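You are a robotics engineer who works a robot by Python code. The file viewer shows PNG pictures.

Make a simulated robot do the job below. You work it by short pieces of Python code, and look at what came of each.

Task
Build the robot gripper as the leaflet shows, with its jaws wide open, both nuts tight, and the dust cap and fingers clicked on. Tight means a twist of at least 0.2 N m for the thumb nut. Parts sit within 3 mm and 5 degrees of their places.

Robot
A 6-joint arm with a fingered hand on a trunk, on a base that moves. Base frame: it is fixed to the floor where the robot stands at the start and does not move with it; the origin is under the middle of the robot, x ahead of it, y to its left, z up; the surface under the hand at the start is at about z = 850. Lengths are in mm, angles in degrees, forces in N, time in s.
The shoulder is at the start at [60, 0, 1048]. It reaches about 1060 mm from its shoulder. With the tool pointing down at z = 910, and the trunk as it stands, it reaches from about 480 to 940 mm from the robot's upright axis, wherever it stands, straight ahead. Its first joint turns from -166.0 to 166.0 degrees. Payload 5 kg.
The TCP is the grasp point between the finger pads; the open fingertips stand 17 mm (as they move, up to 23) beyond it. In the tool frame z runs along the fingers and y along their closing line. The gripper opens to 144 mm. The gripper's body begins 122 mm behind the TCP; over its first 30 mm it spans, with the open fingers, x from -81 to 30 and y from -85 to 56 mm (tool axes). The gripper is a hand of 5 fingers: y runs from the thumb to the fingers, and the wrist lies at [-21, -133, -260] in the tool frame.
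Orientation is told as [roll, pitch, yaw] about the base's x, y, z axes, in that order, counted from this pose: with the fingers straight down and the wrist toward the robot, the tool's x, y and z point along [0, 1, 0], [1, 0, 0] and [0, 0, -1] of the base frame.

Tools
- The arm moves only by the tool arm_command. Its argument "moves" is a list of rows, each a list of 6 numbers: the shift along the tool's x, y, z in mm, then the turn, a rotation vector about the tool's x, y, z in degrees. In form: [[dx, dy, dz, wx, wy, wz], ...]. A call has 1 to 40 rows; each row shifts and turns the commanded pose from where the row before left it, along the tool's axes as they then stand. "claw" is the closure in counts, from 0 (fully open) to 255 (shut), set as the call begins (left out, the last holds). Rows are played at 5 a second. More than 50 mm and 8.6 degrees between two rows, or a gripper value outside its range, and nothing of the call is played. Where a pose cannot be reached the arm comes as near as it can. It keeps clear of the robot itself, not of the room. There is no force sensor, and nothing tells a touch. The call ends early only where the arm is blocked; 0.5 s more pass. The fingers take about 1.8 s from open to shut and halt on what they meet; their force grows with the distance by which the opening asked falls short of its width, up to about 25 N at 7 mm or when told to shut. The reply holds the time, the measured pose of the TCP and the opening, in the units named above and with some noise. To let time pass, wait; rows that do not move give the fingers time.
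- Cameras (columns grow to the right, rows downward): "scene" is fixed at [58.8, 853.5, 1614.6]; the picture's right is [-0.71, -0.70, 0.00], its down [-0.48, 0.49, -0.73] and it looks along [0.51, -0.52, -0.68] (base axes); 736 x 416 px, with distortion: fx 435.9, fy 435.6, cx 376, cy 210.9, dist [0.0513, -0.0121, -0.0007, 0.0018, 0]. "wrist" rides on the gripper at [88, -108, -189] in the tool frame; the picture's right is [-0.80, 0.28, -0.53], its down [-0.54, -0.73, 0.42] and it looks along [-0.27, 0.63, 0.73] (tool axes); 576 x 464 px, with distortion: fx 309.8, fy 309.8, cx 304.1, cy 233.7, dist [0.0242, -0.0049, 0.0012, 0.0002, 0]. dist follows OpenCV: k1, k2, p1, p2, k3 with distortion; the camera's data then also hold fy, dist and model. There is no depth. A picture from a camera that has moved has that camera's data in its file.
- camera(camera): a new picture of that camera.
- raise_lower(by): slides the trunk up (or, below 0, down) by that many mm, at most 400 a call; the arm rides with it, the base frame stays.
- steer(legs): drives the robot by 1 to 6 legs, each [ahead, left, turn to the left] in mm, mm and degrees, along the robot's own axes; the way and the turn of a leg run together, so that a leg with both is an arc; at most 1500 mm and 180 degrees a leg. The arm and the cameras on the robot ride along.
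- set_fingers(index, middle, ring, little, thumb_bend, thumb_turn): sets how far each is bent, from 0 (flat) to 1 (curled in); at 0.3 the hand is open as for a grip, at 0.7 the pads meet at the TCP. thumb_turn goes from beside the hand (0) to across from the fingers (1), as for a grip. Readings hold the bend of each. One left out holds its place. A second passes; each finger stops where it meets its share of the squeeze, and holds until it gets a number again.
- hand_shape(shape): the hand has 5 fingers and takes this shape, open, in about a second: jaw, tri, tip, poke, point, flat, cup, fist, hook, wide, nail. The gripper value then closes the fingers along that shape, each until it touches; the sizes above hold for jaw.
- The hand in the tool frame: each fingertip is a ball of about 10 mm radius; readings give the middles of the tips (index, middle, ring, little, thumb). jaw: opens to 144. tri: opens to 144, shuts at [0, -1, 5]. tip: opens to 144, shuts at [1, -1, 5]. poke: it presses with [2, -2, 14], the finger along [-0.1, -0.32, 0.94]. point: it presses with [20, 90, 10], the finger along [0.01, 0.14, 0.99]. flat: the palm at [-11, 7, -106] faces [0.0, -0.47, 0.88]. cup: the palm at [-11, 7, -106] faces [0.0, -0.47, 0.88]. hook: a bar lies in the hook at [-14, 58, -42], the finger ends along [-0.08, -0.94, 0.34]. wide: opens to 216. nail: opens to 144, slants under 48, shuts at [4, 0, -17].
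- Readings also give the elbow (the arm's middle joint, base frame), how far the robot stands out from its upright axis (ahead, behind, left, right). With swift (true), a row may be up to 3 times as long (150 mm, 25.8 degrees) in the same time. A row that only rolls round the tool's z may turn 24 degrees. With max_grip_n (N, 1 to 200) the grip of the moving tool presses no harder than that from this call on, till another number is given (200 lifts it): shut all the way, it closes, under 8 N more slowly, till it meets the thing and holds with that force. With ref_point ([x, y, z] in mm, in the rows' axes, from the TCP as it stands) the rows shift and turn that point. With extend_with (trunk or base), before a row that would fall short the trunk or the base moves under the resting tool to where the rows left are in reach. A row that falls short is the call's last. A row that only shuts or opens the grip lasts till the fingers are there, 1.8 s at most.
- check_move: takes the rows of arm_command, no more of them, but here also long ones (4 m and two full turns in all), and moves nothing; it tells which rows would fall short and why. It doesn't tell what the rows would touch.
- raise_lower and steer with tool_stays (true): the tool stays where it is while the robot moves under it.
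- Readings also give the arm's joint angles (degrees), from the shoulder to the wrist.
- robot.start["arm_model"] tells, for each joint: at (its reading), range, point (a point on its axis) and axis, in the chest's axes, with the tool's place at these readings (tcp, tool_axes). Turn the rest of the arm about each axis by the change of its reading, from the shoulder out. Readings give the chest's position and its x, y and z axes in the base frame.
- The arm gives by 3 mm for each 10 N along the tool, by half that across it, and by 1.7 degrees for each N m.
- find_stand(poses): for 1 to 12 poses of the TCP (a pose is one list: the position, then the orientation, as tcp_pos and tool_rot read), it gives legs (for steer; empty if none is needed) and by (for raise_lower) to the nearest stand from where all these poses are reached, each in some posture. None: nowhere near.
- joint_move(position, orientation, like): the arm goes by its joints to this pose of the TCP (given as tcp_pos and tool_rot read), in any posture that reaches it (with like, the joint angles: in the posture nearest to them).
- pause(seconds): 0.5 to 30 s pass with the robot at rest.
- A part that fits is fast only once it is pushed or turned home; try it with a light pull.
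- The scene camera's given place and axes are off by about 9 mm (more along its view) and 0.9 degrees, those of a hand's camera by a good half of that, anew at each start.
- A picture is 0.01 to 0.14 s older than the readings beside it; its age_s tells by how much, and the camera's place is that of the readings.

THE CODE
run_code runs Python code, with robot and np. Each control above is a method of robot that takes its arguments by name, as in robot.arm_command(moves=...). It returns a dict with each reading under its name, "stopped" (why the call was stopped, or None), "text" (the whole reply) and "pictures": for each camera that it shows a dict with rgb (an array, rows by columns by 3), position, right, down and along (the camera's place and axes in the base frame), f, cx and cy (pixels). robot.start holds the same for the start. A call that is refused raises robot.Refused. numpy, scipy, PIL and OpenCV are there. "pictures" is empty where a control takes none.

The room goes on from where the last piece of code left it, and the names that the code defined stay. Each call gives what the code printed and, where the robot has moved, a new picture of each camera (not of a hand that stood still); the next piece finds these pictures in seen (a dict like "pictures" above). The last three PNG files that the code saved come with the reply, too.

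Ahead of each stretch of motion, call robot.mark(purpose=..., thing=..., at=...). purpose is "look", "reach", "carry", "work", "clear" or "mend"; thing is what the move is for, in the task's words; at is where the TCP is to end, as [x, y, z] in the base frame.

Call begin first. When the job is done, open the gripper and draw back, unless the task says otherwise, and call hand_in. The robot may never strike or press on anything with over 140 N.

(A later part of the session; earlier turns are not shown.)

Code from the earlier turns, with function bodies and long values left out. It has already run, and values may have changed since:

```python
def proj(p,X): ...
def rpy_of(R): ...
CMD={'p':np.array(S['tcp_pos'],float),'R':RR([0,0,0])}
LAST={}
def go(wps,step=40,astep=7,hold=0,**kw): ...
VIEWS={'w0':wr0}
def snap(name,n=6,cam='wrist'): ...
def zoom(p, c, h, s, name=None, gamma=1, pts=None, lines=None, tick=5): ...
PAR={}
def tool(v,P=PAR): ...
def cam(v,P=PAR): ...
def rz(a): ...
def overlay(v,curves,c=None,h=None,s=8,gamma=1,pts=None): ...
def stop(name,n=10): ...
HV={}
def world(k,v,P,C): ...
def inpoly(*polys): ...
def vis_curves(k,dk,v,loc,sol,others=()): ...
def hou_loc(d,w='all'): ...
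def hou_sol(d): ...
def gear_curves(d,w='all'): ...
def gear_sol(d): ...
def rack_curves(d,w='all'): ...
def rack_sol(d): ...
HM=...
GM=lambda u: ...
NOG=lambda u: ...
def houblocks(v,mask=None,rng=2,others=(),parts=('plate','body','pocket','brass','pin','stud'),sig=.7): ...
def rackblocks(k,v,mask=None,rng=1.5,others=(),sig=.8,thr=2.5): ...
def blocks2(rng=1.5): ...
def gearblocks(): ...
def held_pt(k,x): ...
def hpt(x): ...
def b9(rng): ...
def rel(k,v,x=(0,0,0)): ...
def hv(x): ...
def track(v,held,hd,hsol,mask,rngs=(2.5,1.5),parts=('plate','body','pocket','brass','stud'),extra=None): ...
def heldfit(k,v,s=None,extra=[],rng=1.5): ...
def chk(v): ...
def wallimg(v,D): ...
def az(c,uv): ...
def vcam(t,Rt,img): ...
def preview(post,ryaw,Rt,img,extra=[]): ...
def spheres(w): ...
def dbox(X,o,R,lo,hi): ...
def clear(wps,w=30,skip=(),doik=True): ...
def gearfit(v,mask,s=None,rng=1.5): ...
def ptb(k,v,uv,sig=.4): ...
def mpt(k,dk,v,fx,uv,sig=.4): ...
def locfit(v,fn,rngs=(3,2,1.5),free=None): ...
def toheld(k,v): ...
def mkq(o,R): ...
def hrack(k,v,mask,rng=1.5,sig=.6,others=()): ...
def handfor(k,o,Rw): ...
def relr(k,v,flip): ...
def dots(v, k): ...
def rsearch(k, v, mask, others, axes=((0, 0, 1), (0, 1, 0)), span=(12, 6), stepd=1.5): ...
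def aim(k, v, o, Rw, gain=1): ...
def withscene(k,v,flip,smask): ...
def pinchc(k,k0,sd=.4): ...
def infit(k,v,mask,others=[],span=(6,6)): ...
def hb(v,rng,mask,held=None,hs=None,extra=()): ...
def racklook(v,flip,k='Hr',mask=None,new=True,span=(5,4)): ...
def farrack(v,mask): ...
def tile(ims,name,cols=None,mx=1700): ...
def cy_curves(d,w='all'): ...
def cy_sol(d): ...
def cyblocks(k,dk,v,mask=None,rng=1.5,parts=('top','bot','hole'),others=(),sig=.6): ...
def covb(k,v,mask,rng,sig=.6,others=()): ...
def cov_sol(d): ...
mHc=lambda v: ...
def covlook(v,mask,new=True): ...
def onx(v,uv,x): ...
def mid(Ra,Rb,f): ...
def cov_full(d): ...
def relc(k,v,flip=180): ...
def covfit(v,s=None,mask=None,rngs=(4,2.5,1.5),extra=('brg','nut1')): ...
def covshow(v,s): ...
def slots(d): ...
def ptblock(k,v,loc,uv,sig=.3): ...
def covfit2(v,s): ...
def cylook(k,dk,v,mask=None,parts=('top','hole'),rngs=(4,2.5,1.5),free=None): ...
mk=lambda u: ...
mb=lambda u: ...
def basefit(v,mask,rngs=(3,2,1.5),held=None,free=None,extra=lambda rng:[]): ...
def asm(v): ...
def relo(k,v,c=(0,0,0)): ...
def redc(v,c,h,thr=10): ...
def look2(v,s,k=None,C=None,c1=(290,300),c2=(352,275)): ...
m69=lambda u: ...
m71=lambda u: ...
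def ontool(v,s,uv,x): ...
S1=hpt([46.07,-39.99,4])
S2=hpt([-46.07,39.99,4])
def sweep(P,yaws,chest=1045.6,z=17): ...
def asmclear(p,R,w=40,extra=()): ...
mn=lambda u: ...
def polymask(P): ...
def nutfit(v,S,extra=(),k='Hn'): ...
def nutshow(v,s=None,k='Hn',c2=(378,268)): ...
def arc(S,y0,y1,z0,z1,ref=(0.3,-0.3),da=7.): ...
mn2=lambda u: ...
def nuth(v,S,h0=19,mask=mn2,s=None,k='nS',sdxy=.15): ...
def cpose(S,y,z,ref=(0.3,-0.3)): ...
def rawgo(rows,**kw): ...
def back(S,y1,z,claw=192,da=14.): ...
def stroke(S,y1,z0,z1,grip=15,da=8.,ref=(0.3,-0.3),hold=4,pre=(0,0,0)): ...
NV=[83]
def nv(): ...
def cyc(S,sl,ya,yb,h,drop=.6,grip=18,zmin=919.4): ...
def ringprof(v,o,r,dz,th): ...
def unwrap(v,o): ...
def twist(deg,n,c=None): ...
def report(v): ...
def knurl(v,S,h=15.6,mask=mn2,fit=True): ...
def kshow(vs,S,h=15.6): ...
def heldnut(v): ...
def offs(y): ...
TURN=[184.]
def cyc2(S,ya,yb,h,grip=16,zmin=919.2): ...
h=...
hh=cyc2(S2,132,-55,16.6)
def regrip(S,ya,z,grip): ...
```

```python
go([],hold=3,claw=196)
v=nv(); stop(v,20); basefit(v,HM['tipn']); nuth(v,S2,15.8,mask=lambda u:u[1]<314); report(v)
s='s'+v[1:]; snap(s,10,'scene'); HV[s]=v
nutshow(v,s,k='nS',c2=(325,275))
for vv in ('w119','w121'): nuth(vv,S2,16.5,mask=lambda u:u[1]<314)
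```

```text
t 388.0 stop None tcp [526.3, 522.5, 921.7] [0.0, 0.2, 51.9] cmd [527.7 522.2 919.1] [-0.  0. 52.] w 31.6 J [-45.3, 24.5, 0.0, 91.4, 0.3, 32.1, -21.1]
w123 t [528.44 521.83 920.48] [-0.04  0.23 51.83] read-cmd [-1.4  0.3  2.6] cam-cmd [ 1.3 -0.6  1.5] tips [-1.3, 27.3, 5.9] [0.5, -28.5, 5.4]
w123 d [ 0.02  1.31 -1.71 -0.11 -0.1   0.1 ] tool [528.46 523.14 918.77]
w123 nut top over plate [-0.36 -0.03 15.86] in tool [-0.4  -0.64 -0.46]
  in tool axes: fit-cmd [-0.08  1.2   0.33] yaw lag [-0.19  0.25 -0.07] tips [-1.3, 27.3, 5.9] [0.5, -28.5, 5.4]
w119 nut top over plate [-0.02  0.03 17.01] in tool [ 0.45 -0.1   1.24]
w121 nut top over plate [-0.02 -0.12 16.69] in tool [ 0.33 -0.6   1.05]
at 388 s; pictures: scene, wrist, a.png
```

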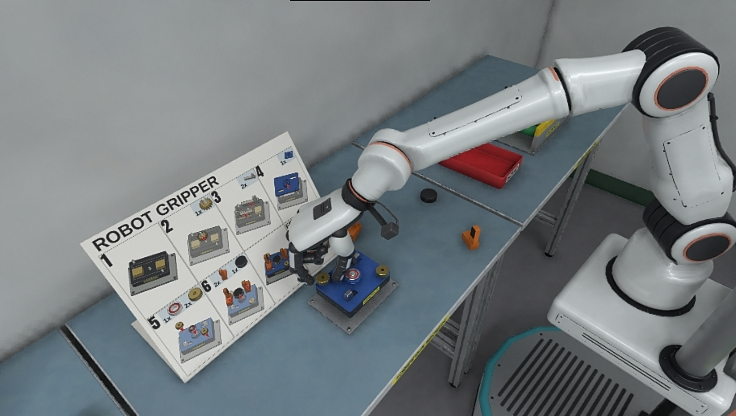

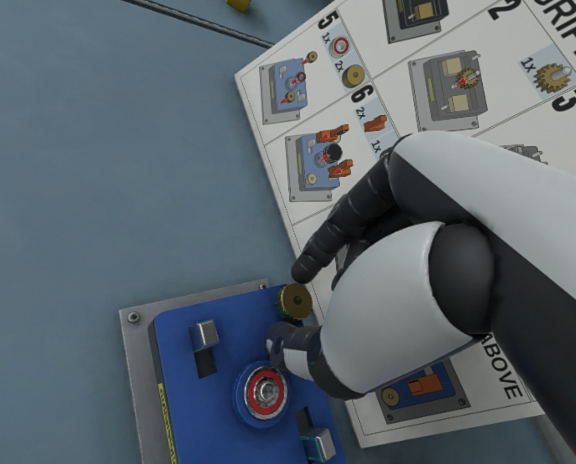

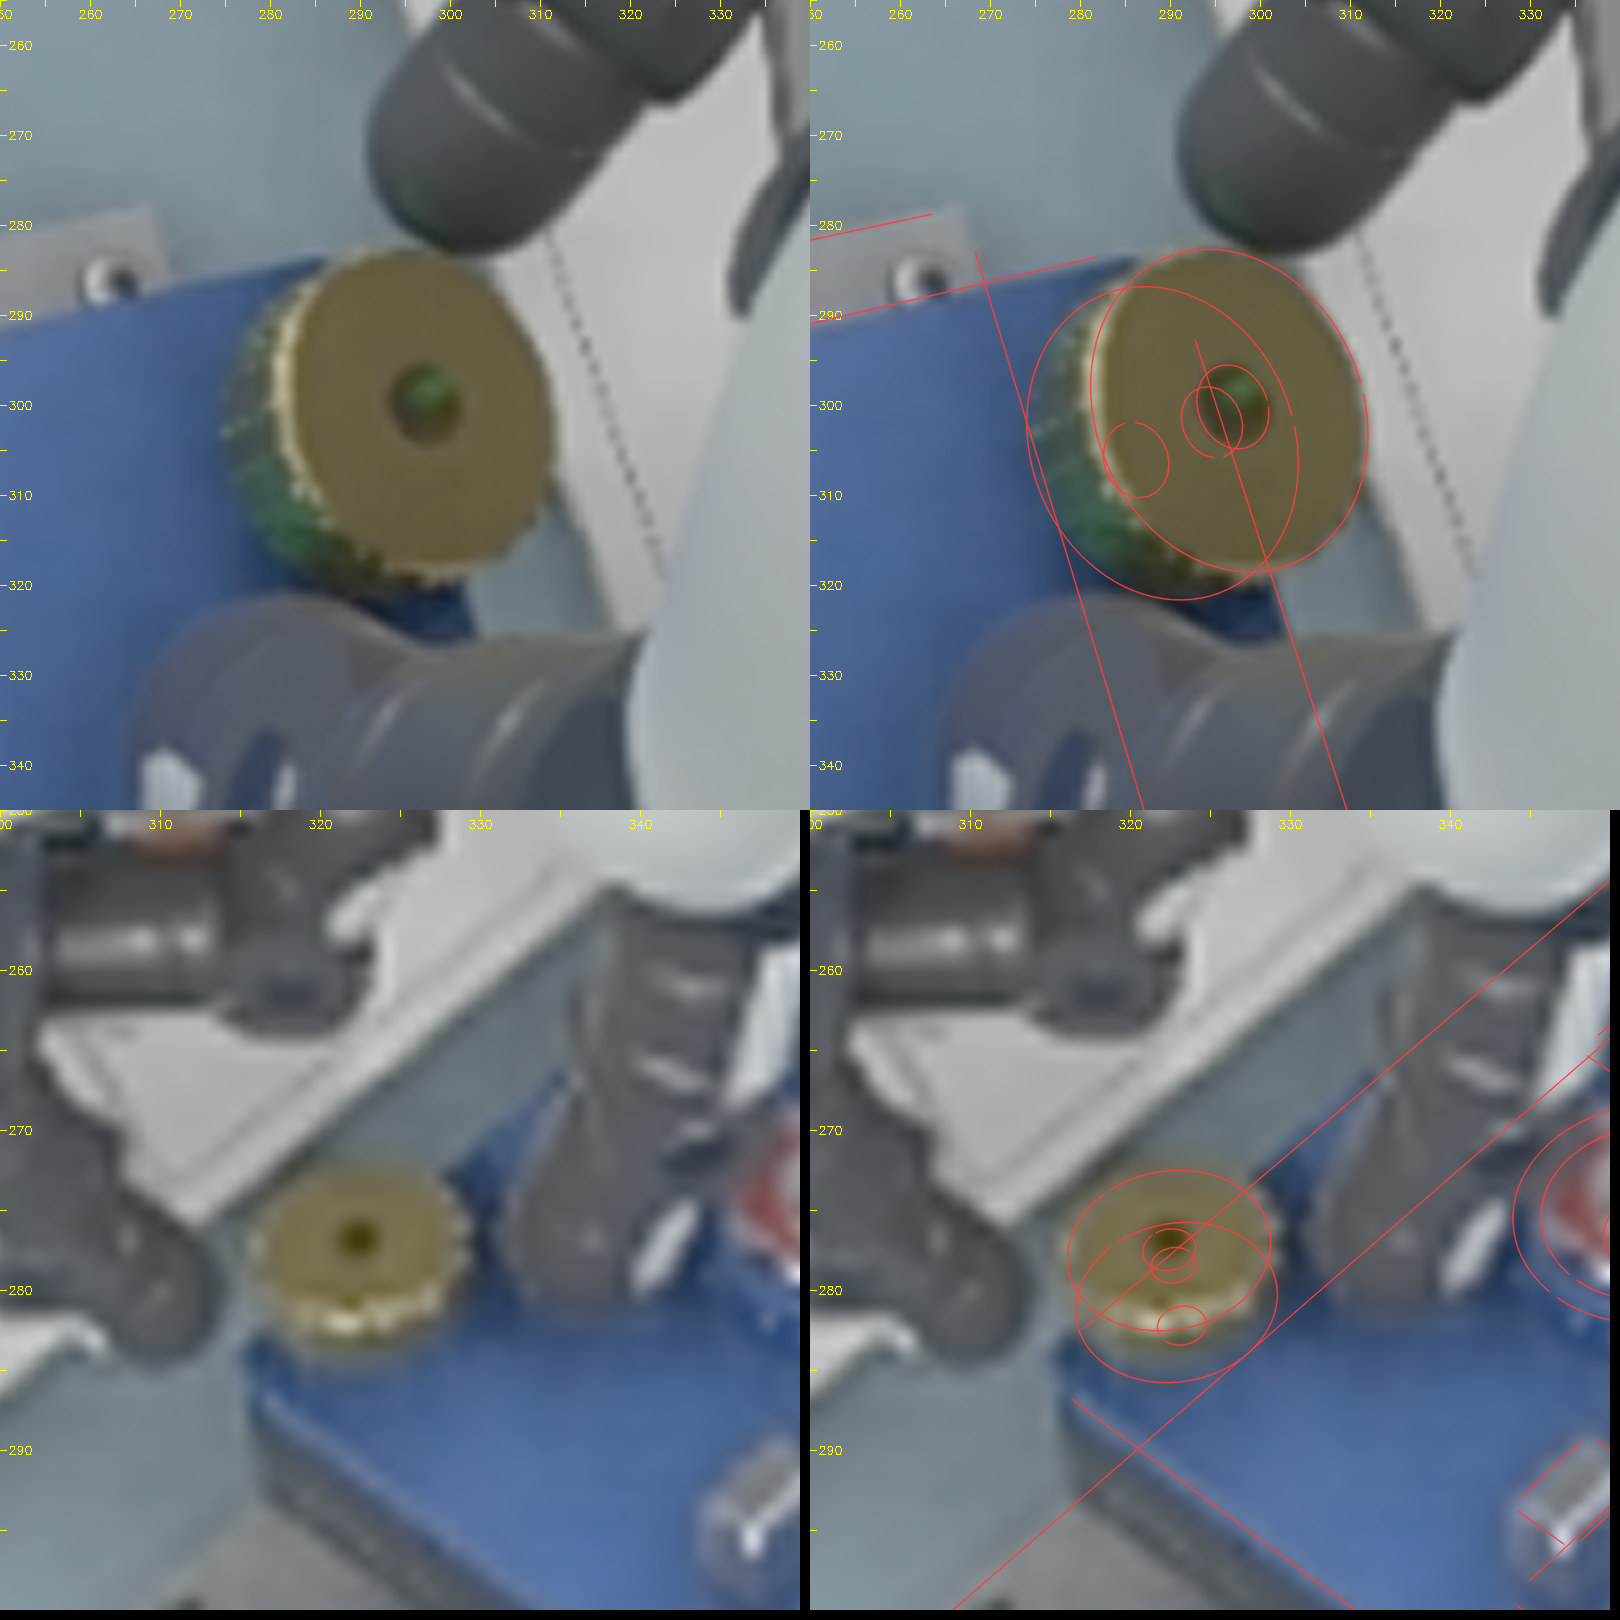

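```python
s=[k for k in VIEWS if k[0]=='s'][-1]
print('scene model holes',proj(cam(s),S1+[0,0,15.6]),proj(cam(s),S2+[0,0,15.6]))
def darkc(s,c,h=2):
    g=VIEWS[s]['rgb'].astype(float)[...,:2].mean(2); x0,y0=int(round(c[0]))-h,int(round(c[1]))-h; w=g[y0:y0+2*h+1,x0:x0+2*h+1]; w=np.maximum(np.percentile(w,70)-w,0); yy,xx=np.mgrid[:2*h+1,:2*h+1]
    return (np.array([(w*xx).sum(),(w*yy).sum()])/w.sum()+[x0,y0]).round(2)
print(darkc(s,(382,270)),darkc(s,(322.4,277)))
go([],hold=6,claw=255,max_grip_n=40)
va=nv(); stop(va,20); basefit(va,HM['tipn']); nuth(va,S2,15.8); report(va)
if abs(LAST['r']['fingertips'][0][1]-LAST['r']['fingertips'][4][1])>37:
    go(twist(24,5,CMD['p']+CMD['R']@[0,-.5,4.5]),40,8,hold=1)
vb=nv(); stop(vb,20); basefit(vb,HM['tipn']); nuth(vb,S2,15.8); report(vb)
kshow(['w123',va,vb],S2)
tile([zoom(VIEWS[v],(295,297),(30,30),9,gamma=.6) for v in('w123',va,vb)],'b.png',3)
```

```text
scene model holes [382.00083821 270.05714942] [322.55161496 277.41565839]
[381.97 269.38] [322.34 276.85]
t 390.1 stop None tcp [527.4, 522.4, 921.6] [-0.1, -0.1, 51.9] cmd [527.7 522.2 919.1] [-0.  0. 52.] w 15.4 J [-45.2, 24.4, 0.0, 91.5, 0.5, 31.8, -21.0]
w124 t [528.95 522.31 920.29] [-0.17 -0.01 51.79] read-cmd [-0.3  0.2  2.5] cam-cmd [1.7 1.  1.1] tips [0.8, 16.9, 5.9] [0.7, -17.8, 3.6]
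w124 d [ 0.34  1.28 -1.89 -0.1  -0.07  0.09] tool [529.29 523.59 918.41]
w124 nut top over plate [-0.41 -0.04 15.83] in tool [ 0.02 -1.48 -0.8 ]
  in tool axes: fit-cmd [-0.45  2.07  0.7 ] yaw lag [-0.28  0.03 -0.12] tips [0.8, 16.9, 5.9] [0.7, -17.8, 3.6]
w125 t [528.95 522.31 920.29] [-0.17 -0.01 51.79] read-cmd [-0.3  0.2  2.5] cam-cmd [1.7 1.  1.1] tips [0.8, 16.9, 5.9] [0.7, -17.8, 3.6]
w125 d [ 0.34  1.28 -1.88 -0.1  -0.06  0.08] tool [529.29 523.59 918.41]
w125 nut top over plate [-0.4  -0.04 15.85] in tool [ 0.01 -1.49 -0.82]
  in tool axes: fit-cmd [-0.45  2.07  0.7 ] yaw lag [-0.28  0.03 -0.13] tips [0.8, 16.9, 5.9] [0.7, -17.8, 3.6]
at 390 s; pictures: scene, wrist, a.png, b.png
```

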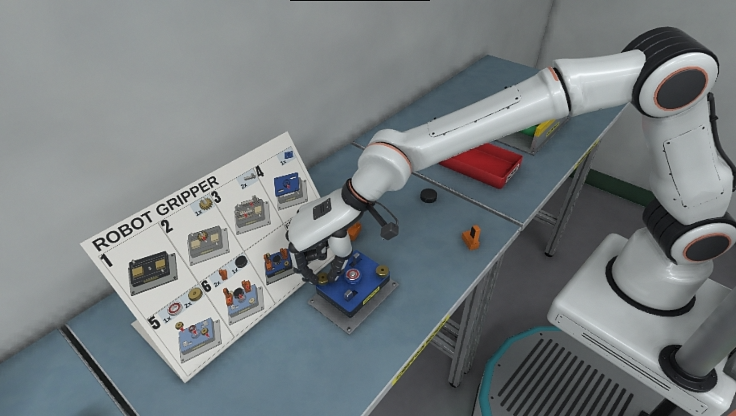

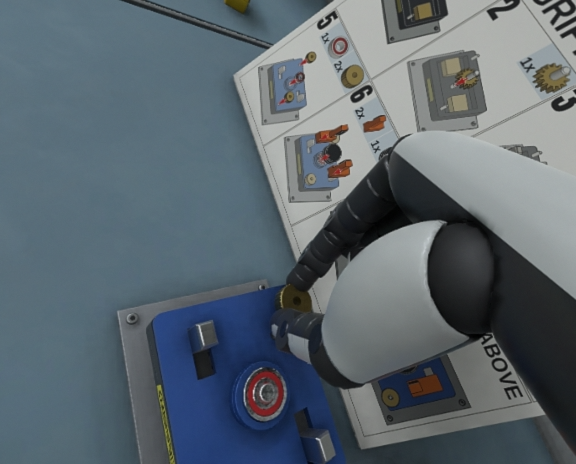

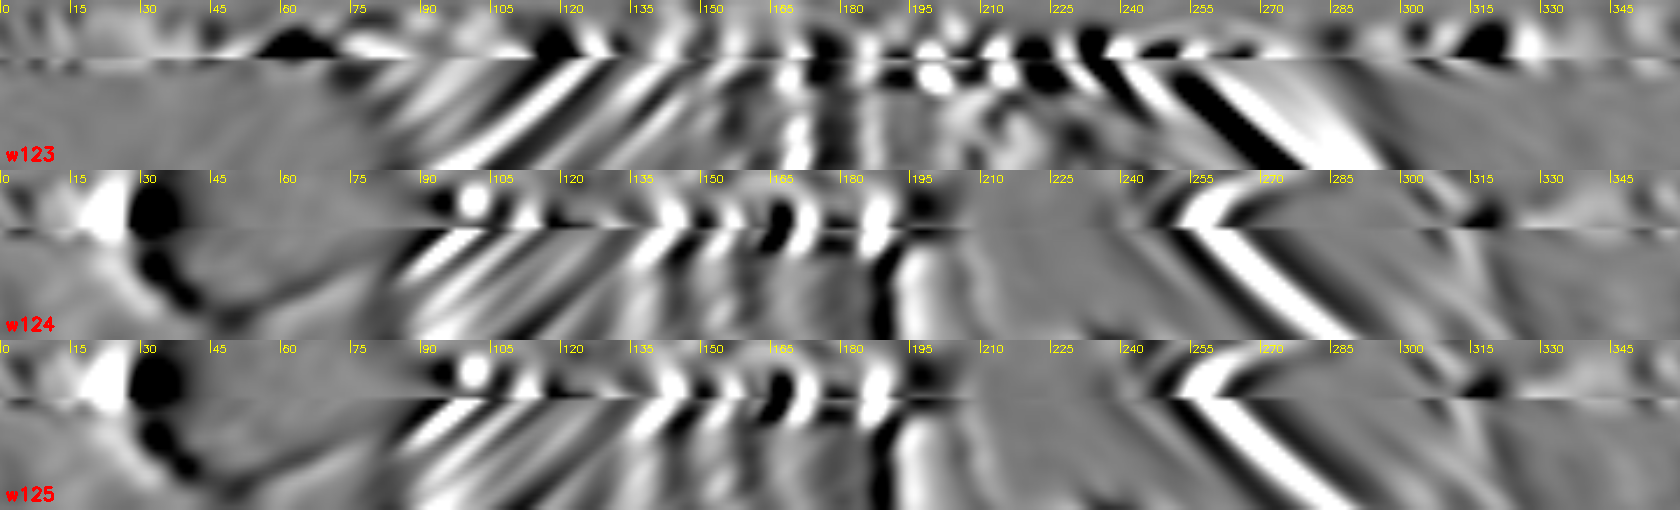

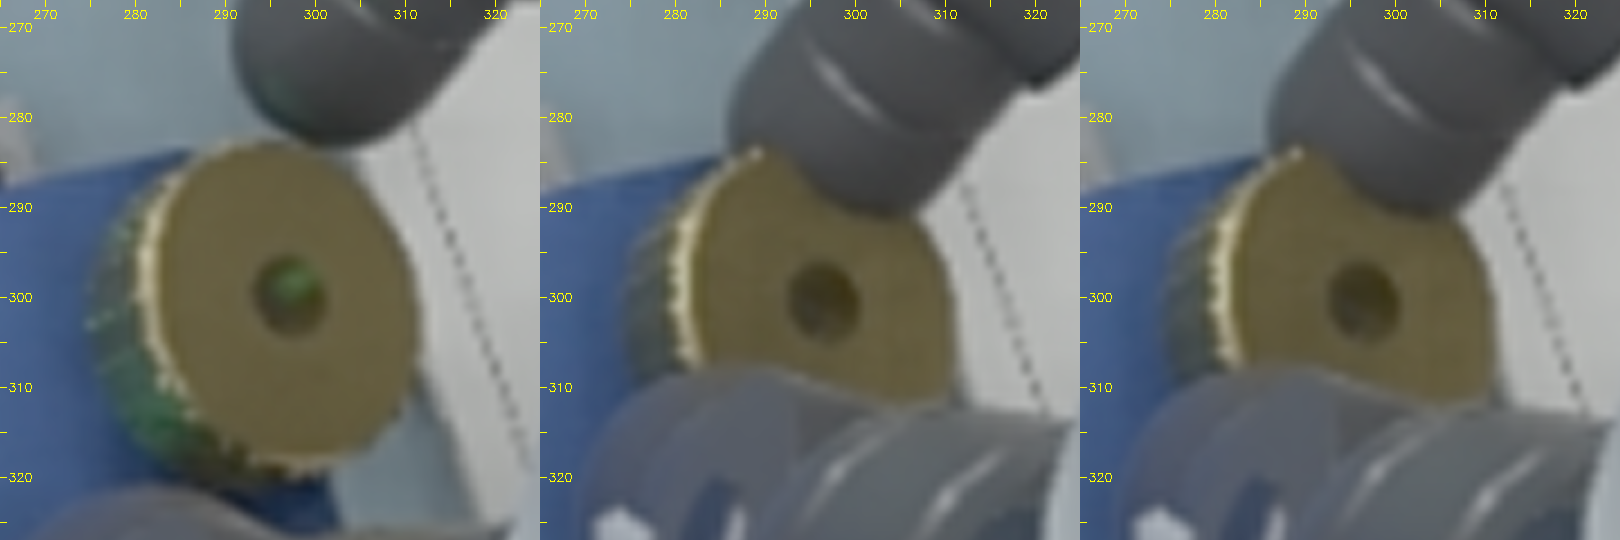

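```python
go(twist(24,5,CMD['p']+CMD['R']@[0,-.5,4.5]),40,8,hold=1)
vb=nv(); stop(vb,20); basefit(vb,HM['tipn']); nuth(vb,S2,15.8); report(vb); print(LAST['r']['bend'],LAST['r']['gripper_width'])
kshow(['w123',va,vb],S2)
tile([zoom(VIEWS[v],(295,297),(30,30),9,gamma=.6) for v in('w123',va,vb)],'b.png',3)
```

```text
t 391.6 stop None tcp [527.2, 524.2, 921.4] [0.4, 0.2, 28.2] cmd [527.8 522.1 919.1] [-0.  0. 28.] w 15.1 J [-50.6, 24.3, 0.0, 91.6, -34.5, 36.8, 30.7]
w126 t [528.73 522.55 920.33] [ 0.3   0.14 28.22] read-cmd [-0.6  2.1  2.3] cam-cmd [1.  0.2 1.4] tips [2.2, 16.6, 6.7] [-3.5, -18.2, 3.0]
w126 d [ 0.42  0.89 -1.89 -0.04 -0.08  0.04] tool [529.15 523.44 918.43]
w126 nut top over plate [-0.09  0.05 15.73] in tool [-0.84 -1.22 -0.67]
  in tool axes: fit-cmd [0.56 1.84 0.67] yaw lag [0.22 0.09 0.26] tips [2.2, 16.6, 6.7] [-3.5, -18.2, 3.0]
[0.66, 1.0, 1.0, 1.0, 0.65, 1.0] 15.1
at 392 s; pictures: scene, wrist, a.png, b.png
```

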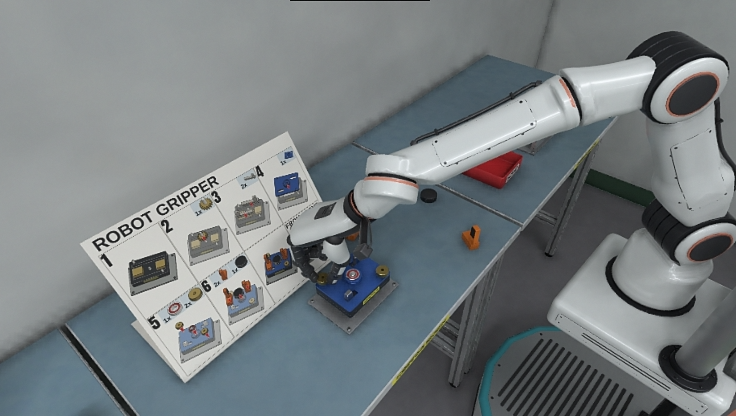

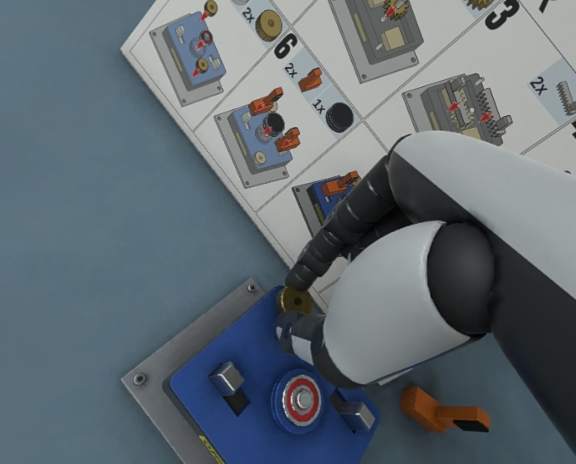

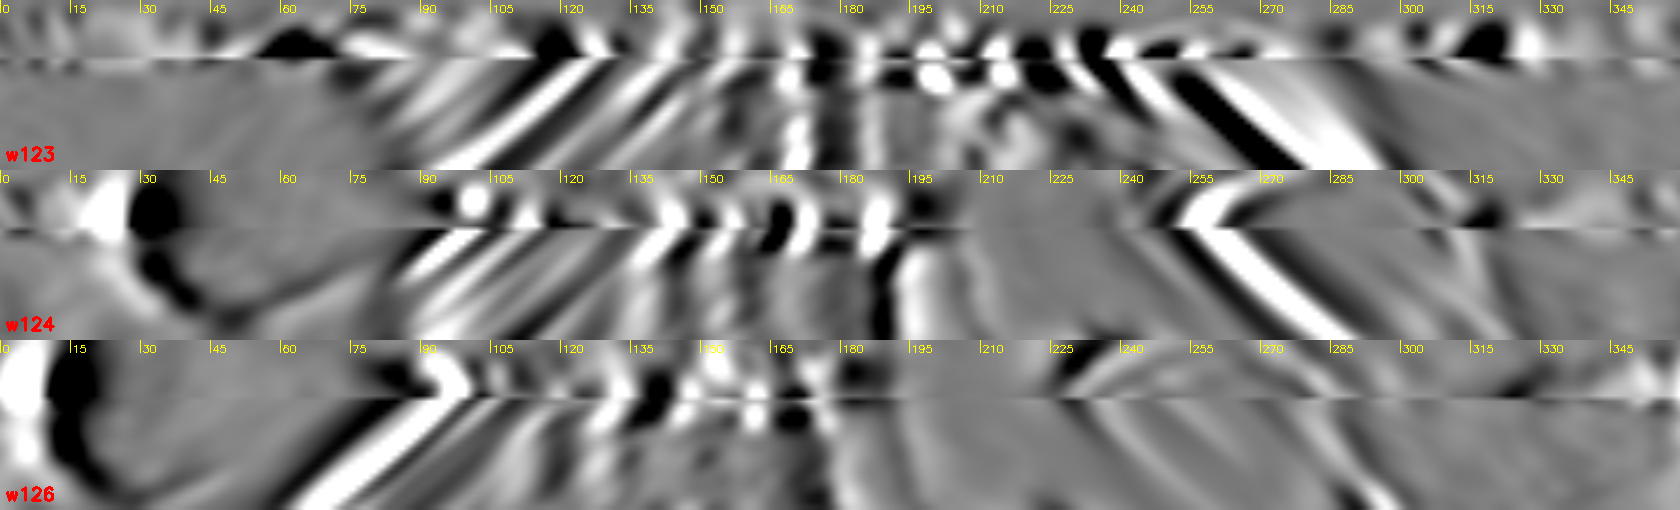

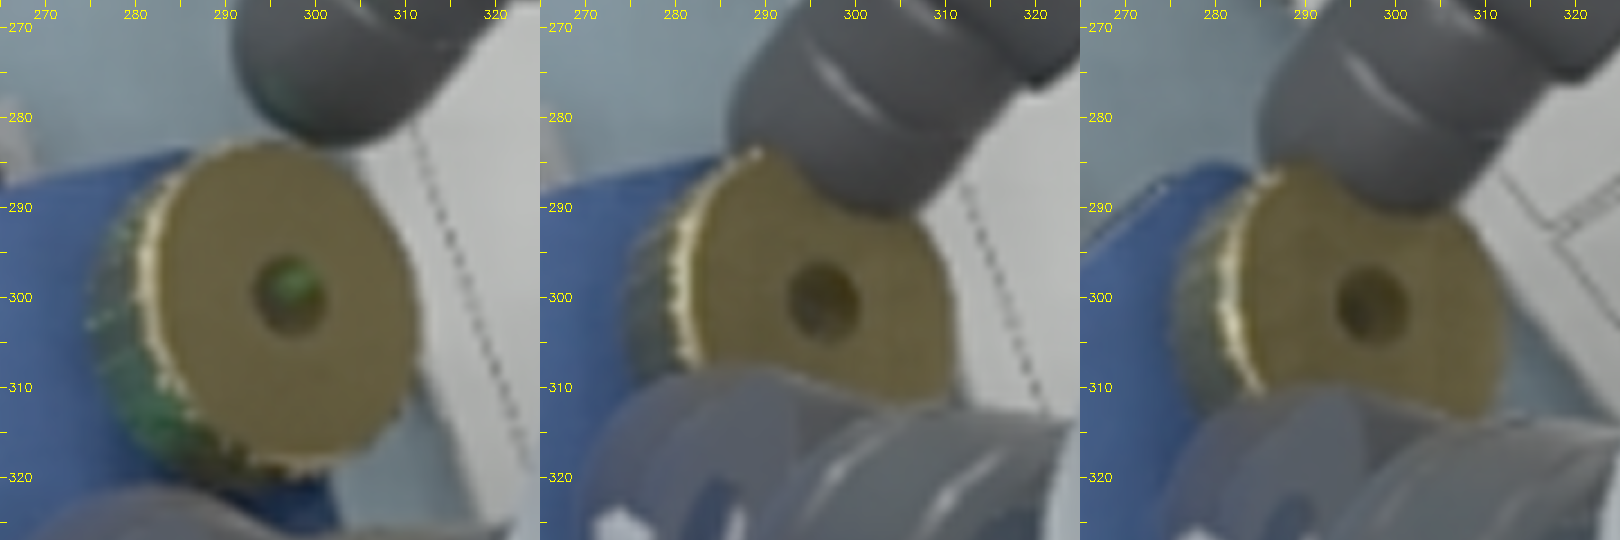

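```python
back_dir=-np.r_[CMD['R'][:2,1],0]
p1=CMD['p']+7*back_dir; Rs=CMD['R'].copy(); c=p1+Rs@[0,5.0,4.5]
W=[(p1,Rs,2)]+[(c+rz(-20*i/5)@(p1-c)+rz(-20*i/5)@Rs@[-1.0*i/5,0,0],rz(-20*i/5)@Rs) for i in range(1,6)]
go(W,hold=1)
vc=nv(); stop(vc,20); basefit(vc,HM['tipn']); nuth(vc,S2,15.8); report(vc); print(LAST['r']['bend'],LAST['r']['gripper_width'])
kshow([va,vb,vc],S2)
tile([zoom(VIEWS[v],(295,297),(30,30),9,gamma=.6) for v in(va,vb,vc)],'b.png',3)
```

```text
t 394.2 stop None tcp [523.4, 524.8, 922.5] [0.5, -0.3, 8.5] cmd [521.2 519.5 919.1] [0. 0. 8.] w 14.9 J [-55.2, 26.5, 0.0, 88.2, -52.2, 51.6, 56.6]
w127 t [523.8  522.33 921.26] [ 0.44 -0.29  8.51] read-cmd [2.2 5.3 3.4] cam-cmd [3.2 4.2 3.1] tips [1.9, 21.3, 6.1] [2.5, -14.5, 3.4]
w127 d [ 1.52  0.98 -1.36  0.15 -0.06  0.  ] tool [525.31 523.31 919.91]
w127 nut top over plate [ 0.22 -0.12 16.1 ] in tool [-1.94  2.76  0.43]
  in tool axes: fit-cmd [ 3.22  4.63 -0.74] yaw lag [ 0.58 -0.38  0.51] tips [1.9, 21.3, 6.1] [2.5, -14.5, 3.4]
[0.63, 1.0, 1.0, 1.0, 0.66, 1.0] 14.9
at 394 s; pictures: scene, wrist, a.png, b.png
```

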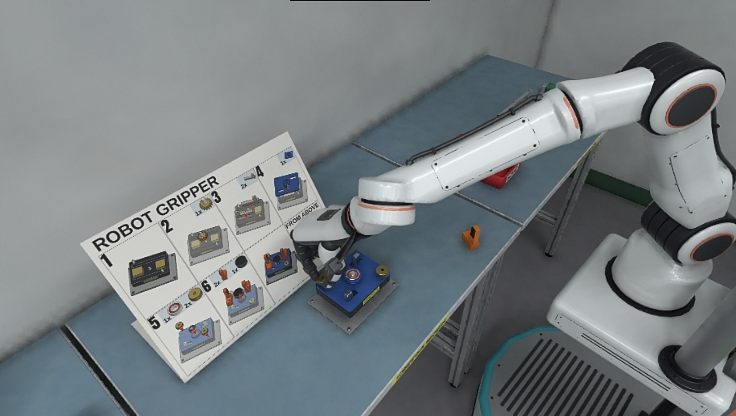

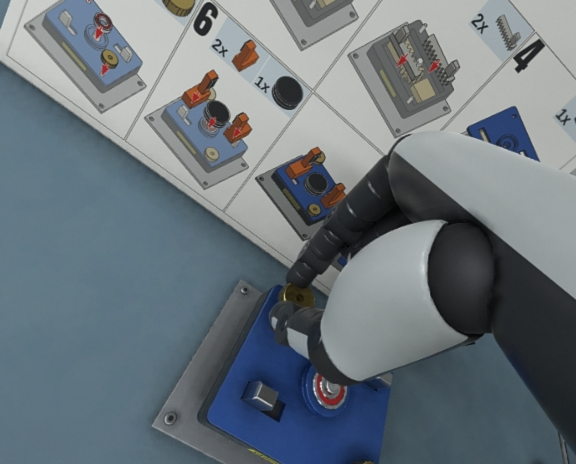

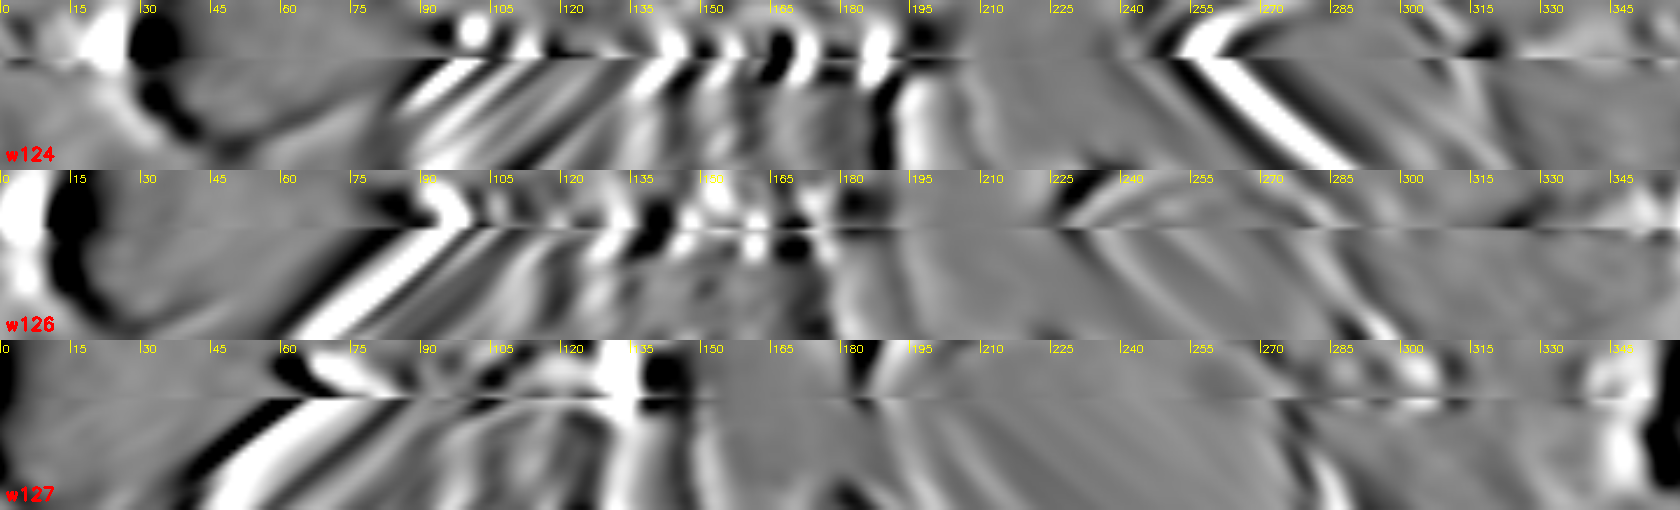

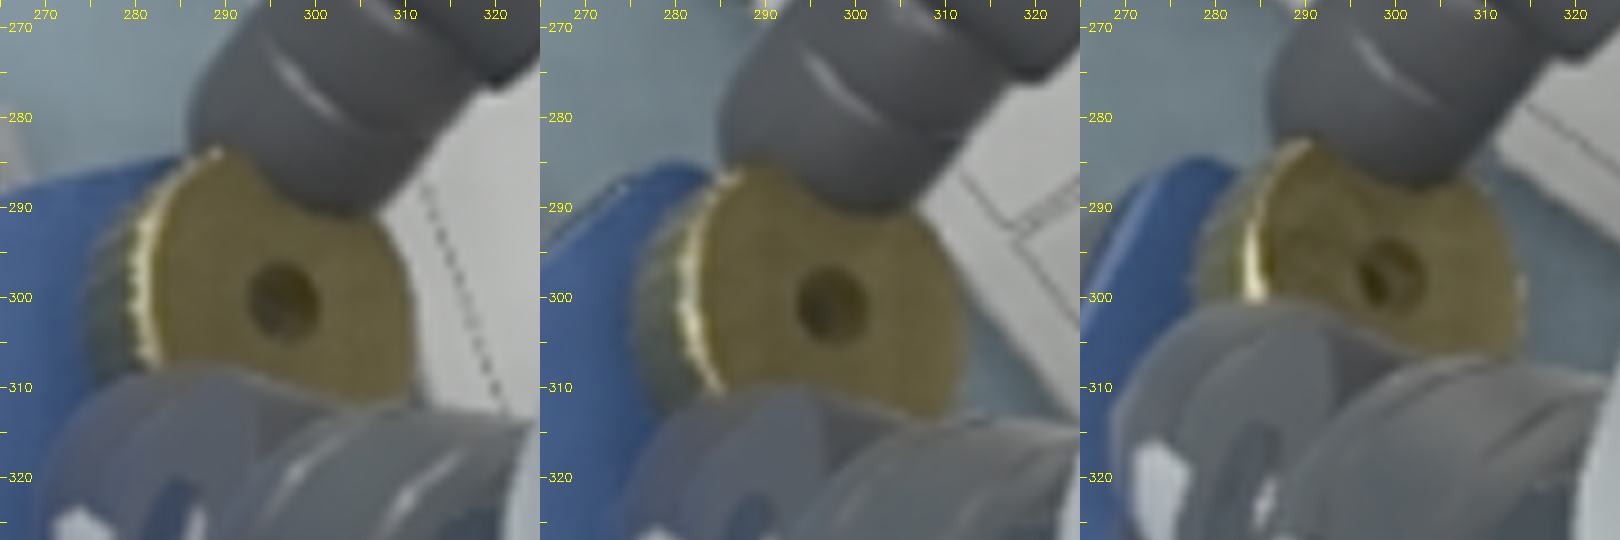

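```python
p1=CMD['p'].copy(); Rs=CMD['R'].copy(); c=p1+Rs@[1,6.0,4.5]
W=[(c+rz(-8*i/4)@(p1-c)+rz(-8*i/4)@Rs@[-2.6*i/4,-1.*i/4,0],rz(-8*i/4)@Rs) for i in range(1,5)]
go(W,hold=1)
vd=nv(); stop(vd,20); basefit(vd,HM['tipn']); nuth(vd,S2,15.8); report(vd); print(LAST['r']['bend'],LAST['r']['gripper_width'],LAST['r']['chest position'])
kshow([vb,vc,vd],S2)
tile([zoom(VIEWS[v],(295,297),(30,30),9,gamma=.6) for v in(vb,vc,vd)],'b.png',3)
```

```text
t 395.5 stop None tcp [522.3, 525.8, 922.4] [0.6, -0.2, 1.0] cmd [520.  517.7 919.1] [ 0.  0. -0.] w 14.5 J [-56.7, 28.3, 0.0, 85.4, -55.9, 58.7, 62.2]
w128 t [522.87 522.44 921.17] [ 0.46 -0.27  0.95] read-cmd [2.3 8.1 3.3] cam-cmd [3.9 7.1 2.9] tips [3.1, 21.6, 7.0] [1.3, -14.0, 2.1]
w128 d [ 1.44  1.39 -0.97  0.2  -0.05  0.02] tool [524.31 523.82 920.2 ]
w128 nut top over plate [ 0.26 -0.2  16.49] in tool [-2.14  3.91  0.32]
  in tool axes: fit-cmd [ 6.08  4.4  -1.  ] yaw lag [ 0.66 -0.32  0.97] tips [3.1, 21.6, 7.0] [1.3, -14.0, 2.1]
[0.63, 1.0, 1.0, 1.0, 0.66, 1.0] 14.5 [2.2, 3.3, 1021.1]
at 395 s; pictures: scene, wrist, a.png, b.png
```

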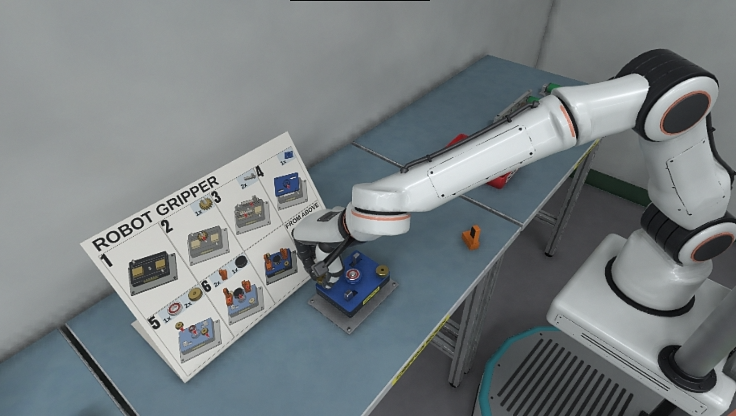

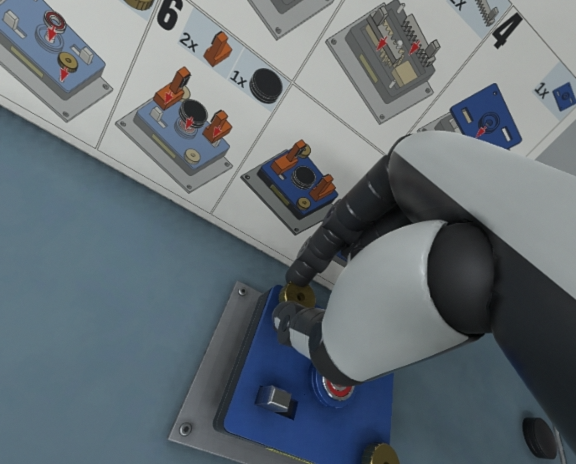

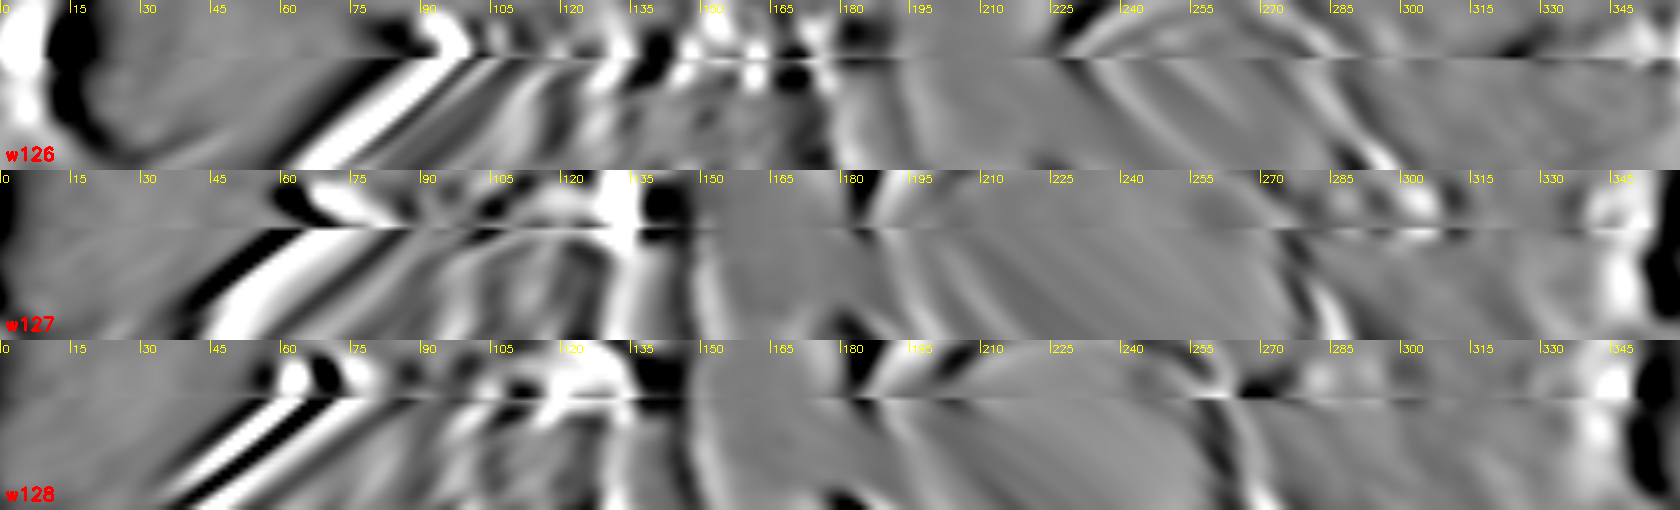

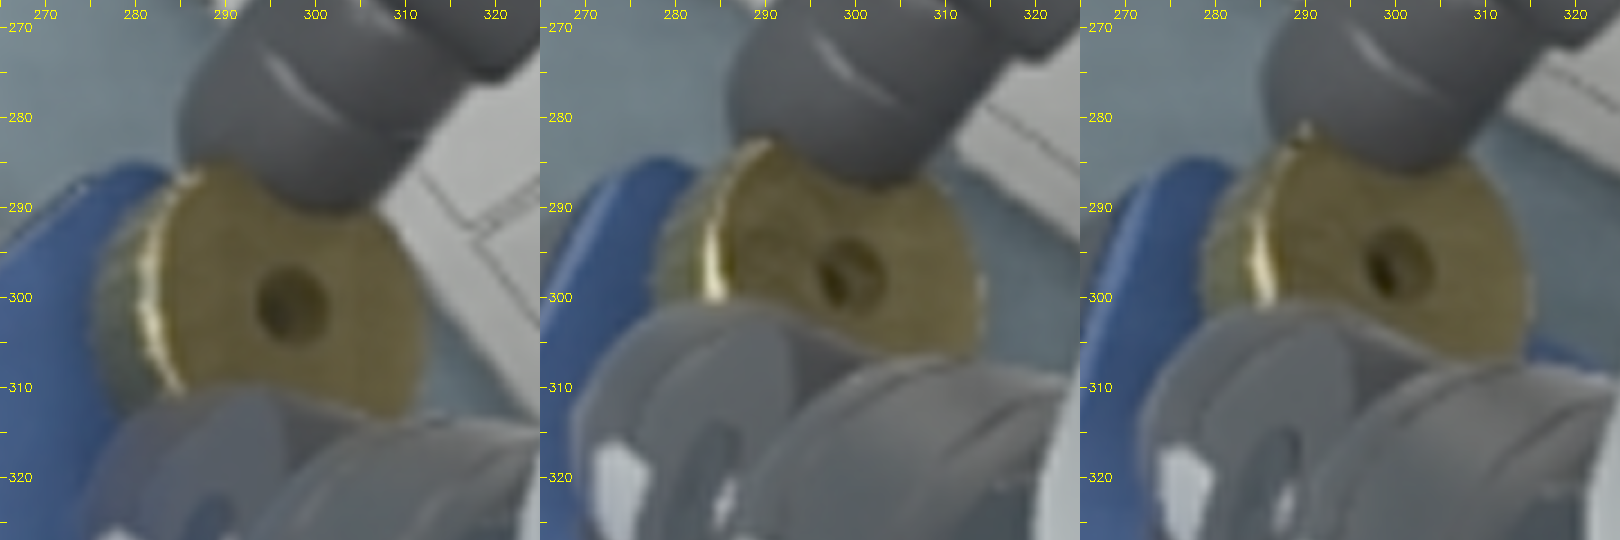

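```python
p0=CMD['p'].copy(); R0_=CMD['R'].copy()
robot.mark(purpose='clear',thing='thumb nut',at=(p0+[6,2,50]).tolist())
pa=p0+R0_@[3.,6,0]
go([(p0+R0_@[0,1,0],None),(pa,None,3),(pa+[0,0,8],None,8),(pa+[0,-8,45],None,20)],claw=188)
v=nv(); stop(v,20); s='s'+v[1:]; snap(s,12,'scene'); HV[s]=v
basefit(v,HM['tipn']); nuth(v,S2,15.8,mask=None)
print(darkc(s,(382,270)),darkc(s,(322.4,277)))
a=overlay(v,asm(v)+world('nS',v,PAR,cy_curves(PAR['nutd'])),c=(250,370),h=(110,94),s=5,gamma=.6)
tile([a,zoom(VIEWS[s],(352,280),(45,40),10,gamma=.6)],'a.png',2)
```

```text
t 397.1 stop None tcp [526.6, 512.7, 966.0] [-0.1, 0.3, -0.1] cmd [526.  512.7 964.1] [ 0.  0. -0.] w 41.0 J [-55.8, 25.9, 0.0, 82.6, -54.7, 64.5, 55.7]
w129 t [527.16 511.79 965.35] [-0.15  0.26 -0.11] read-cmd [0.6 0.  1.9] cam-cmd [ 0.5 -1.8  1.8] tips [-0.3, 29.3, 5.8] [0.3, -31.0, 4.3]
w129 d [ 0.18 -1.76 -0.99  0.08 -0.07 -0.04] tool [527.34 510.03 964.36]
w129 nut top over plate [ 0.21 -0.2  16.67] in tool [11.83  1.02 44.3 ]
[382.06 269.37] [322.45 276.99]
at 397 s; pictures: scene, wrist, a.png
```

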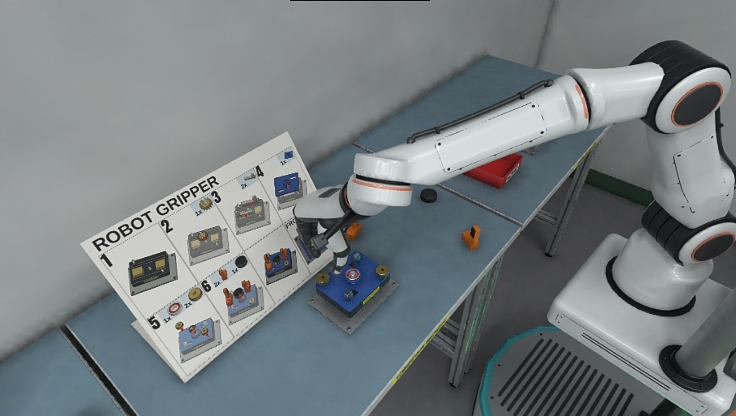

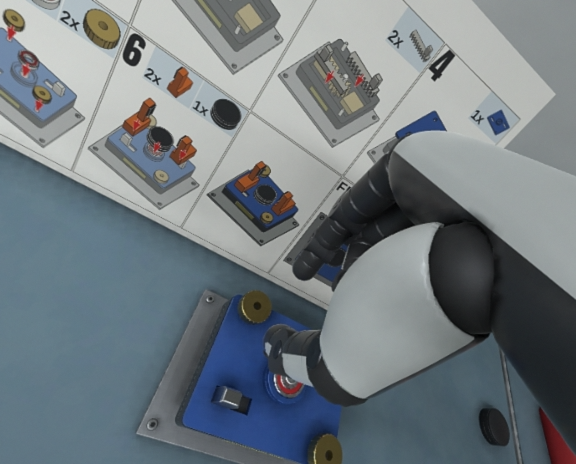

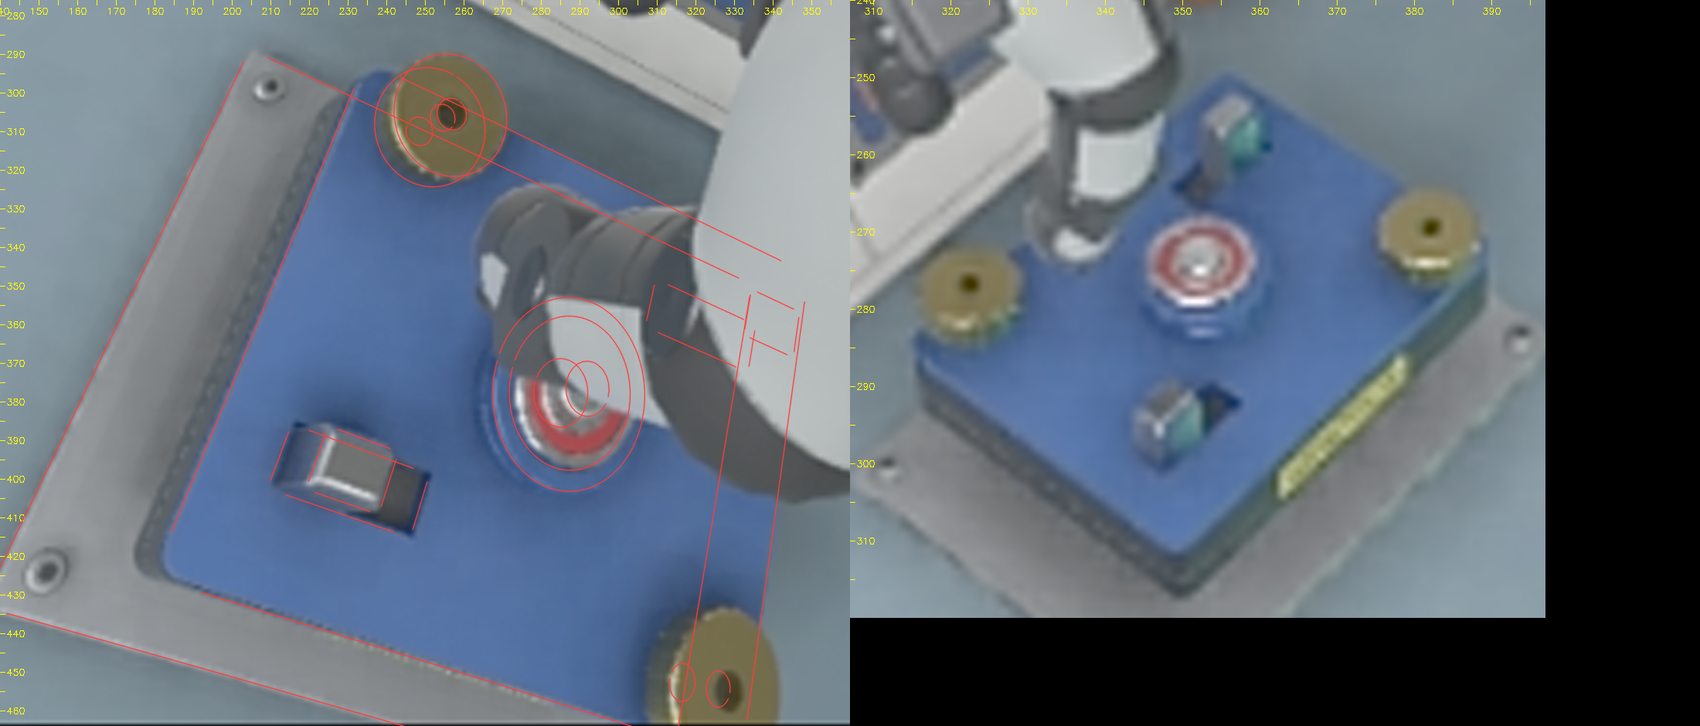

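```python
import inspect
import types
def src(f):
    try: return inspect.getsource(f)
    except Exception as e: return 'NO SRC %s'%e
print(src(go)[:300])
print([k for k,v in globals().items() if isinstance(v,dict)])
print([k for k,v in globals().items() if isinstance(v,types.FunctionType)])
import os
print(os.getcwd(), os.listdir('.')[:50])
```

```text
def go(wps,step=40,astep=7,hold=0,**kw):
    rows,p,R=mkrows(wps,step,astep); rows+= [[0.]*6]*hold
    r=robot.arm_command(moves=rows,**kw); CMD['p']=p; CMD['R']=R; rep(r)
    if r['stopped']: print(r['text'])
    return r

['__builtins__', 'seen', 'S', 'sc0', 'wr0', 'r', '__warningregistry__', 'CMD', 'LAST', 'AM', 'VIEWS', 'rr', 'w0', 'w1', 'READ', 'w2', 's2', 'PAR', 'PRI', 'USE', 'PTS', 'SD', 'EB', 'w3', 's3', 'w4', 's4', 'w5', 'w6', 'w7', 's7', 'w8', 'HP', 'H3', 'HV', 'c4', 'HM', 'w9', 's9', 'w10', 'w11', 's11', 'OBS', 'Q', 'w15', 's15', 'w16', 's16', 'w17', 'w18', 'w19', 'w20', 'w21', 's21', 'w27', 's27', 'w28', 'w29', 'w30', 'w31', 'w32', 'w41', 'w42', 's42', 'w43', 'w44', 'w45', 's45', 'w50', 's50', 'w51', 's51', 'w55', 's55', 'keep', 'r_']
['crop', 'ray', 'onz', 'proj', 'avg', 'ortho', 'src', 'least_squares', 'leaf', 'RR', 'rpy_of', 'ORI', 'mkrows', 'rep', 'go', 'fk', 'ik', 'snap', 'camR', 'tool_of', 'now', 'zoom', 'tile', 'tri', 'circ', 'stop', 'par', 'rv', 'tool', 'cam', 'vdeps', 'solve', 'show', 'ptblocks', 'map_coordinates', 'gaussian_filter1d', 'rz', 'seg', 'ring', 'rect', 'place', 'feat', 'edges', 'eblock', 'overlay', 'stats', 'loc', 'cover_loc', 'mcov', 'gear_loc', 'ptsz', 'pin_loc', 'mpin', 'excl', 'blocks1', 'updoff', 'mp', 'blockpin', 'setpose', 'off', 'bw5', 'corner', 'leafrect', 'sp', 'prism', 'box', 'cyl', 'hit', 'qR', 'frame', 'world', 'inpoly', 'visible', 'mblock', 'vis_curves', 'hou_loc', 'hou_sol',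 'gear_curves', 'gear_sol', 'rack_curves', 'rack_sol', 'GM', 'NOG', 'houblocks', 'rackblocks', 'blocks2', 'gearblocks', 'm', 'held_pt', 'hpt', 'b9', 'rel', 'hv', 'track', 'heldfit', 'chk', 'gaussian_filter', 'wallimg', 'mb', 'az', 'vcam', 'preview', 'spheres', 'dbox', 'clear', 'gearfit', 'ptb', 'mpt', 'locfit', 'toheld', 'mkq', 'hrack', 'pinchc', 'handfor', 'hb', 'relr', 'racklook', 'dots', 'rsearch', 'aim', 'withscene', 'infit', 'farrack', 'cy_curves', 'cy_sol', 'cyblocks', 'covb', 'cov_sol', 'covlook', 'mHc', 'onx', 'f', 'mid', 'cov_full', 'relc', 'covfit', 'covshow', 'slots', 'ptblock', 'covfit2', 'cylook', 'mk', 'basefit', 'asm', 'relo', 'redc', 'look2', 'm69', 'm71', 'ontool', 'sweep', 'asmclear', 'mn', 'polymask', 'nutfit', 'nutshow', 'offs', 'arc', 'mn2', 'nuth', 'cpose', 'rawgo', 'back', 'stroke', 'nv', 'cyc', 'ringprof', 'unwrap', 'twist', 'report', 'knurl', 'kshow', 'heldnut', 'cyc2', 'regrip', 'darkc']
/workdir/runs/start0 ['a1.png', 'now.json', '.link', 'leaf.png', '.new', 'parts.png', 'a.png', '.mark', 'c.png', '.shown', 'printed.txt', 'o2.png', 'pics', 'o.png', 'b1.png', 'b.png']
at 397 s; pictures: none, as the robot has not moved
```

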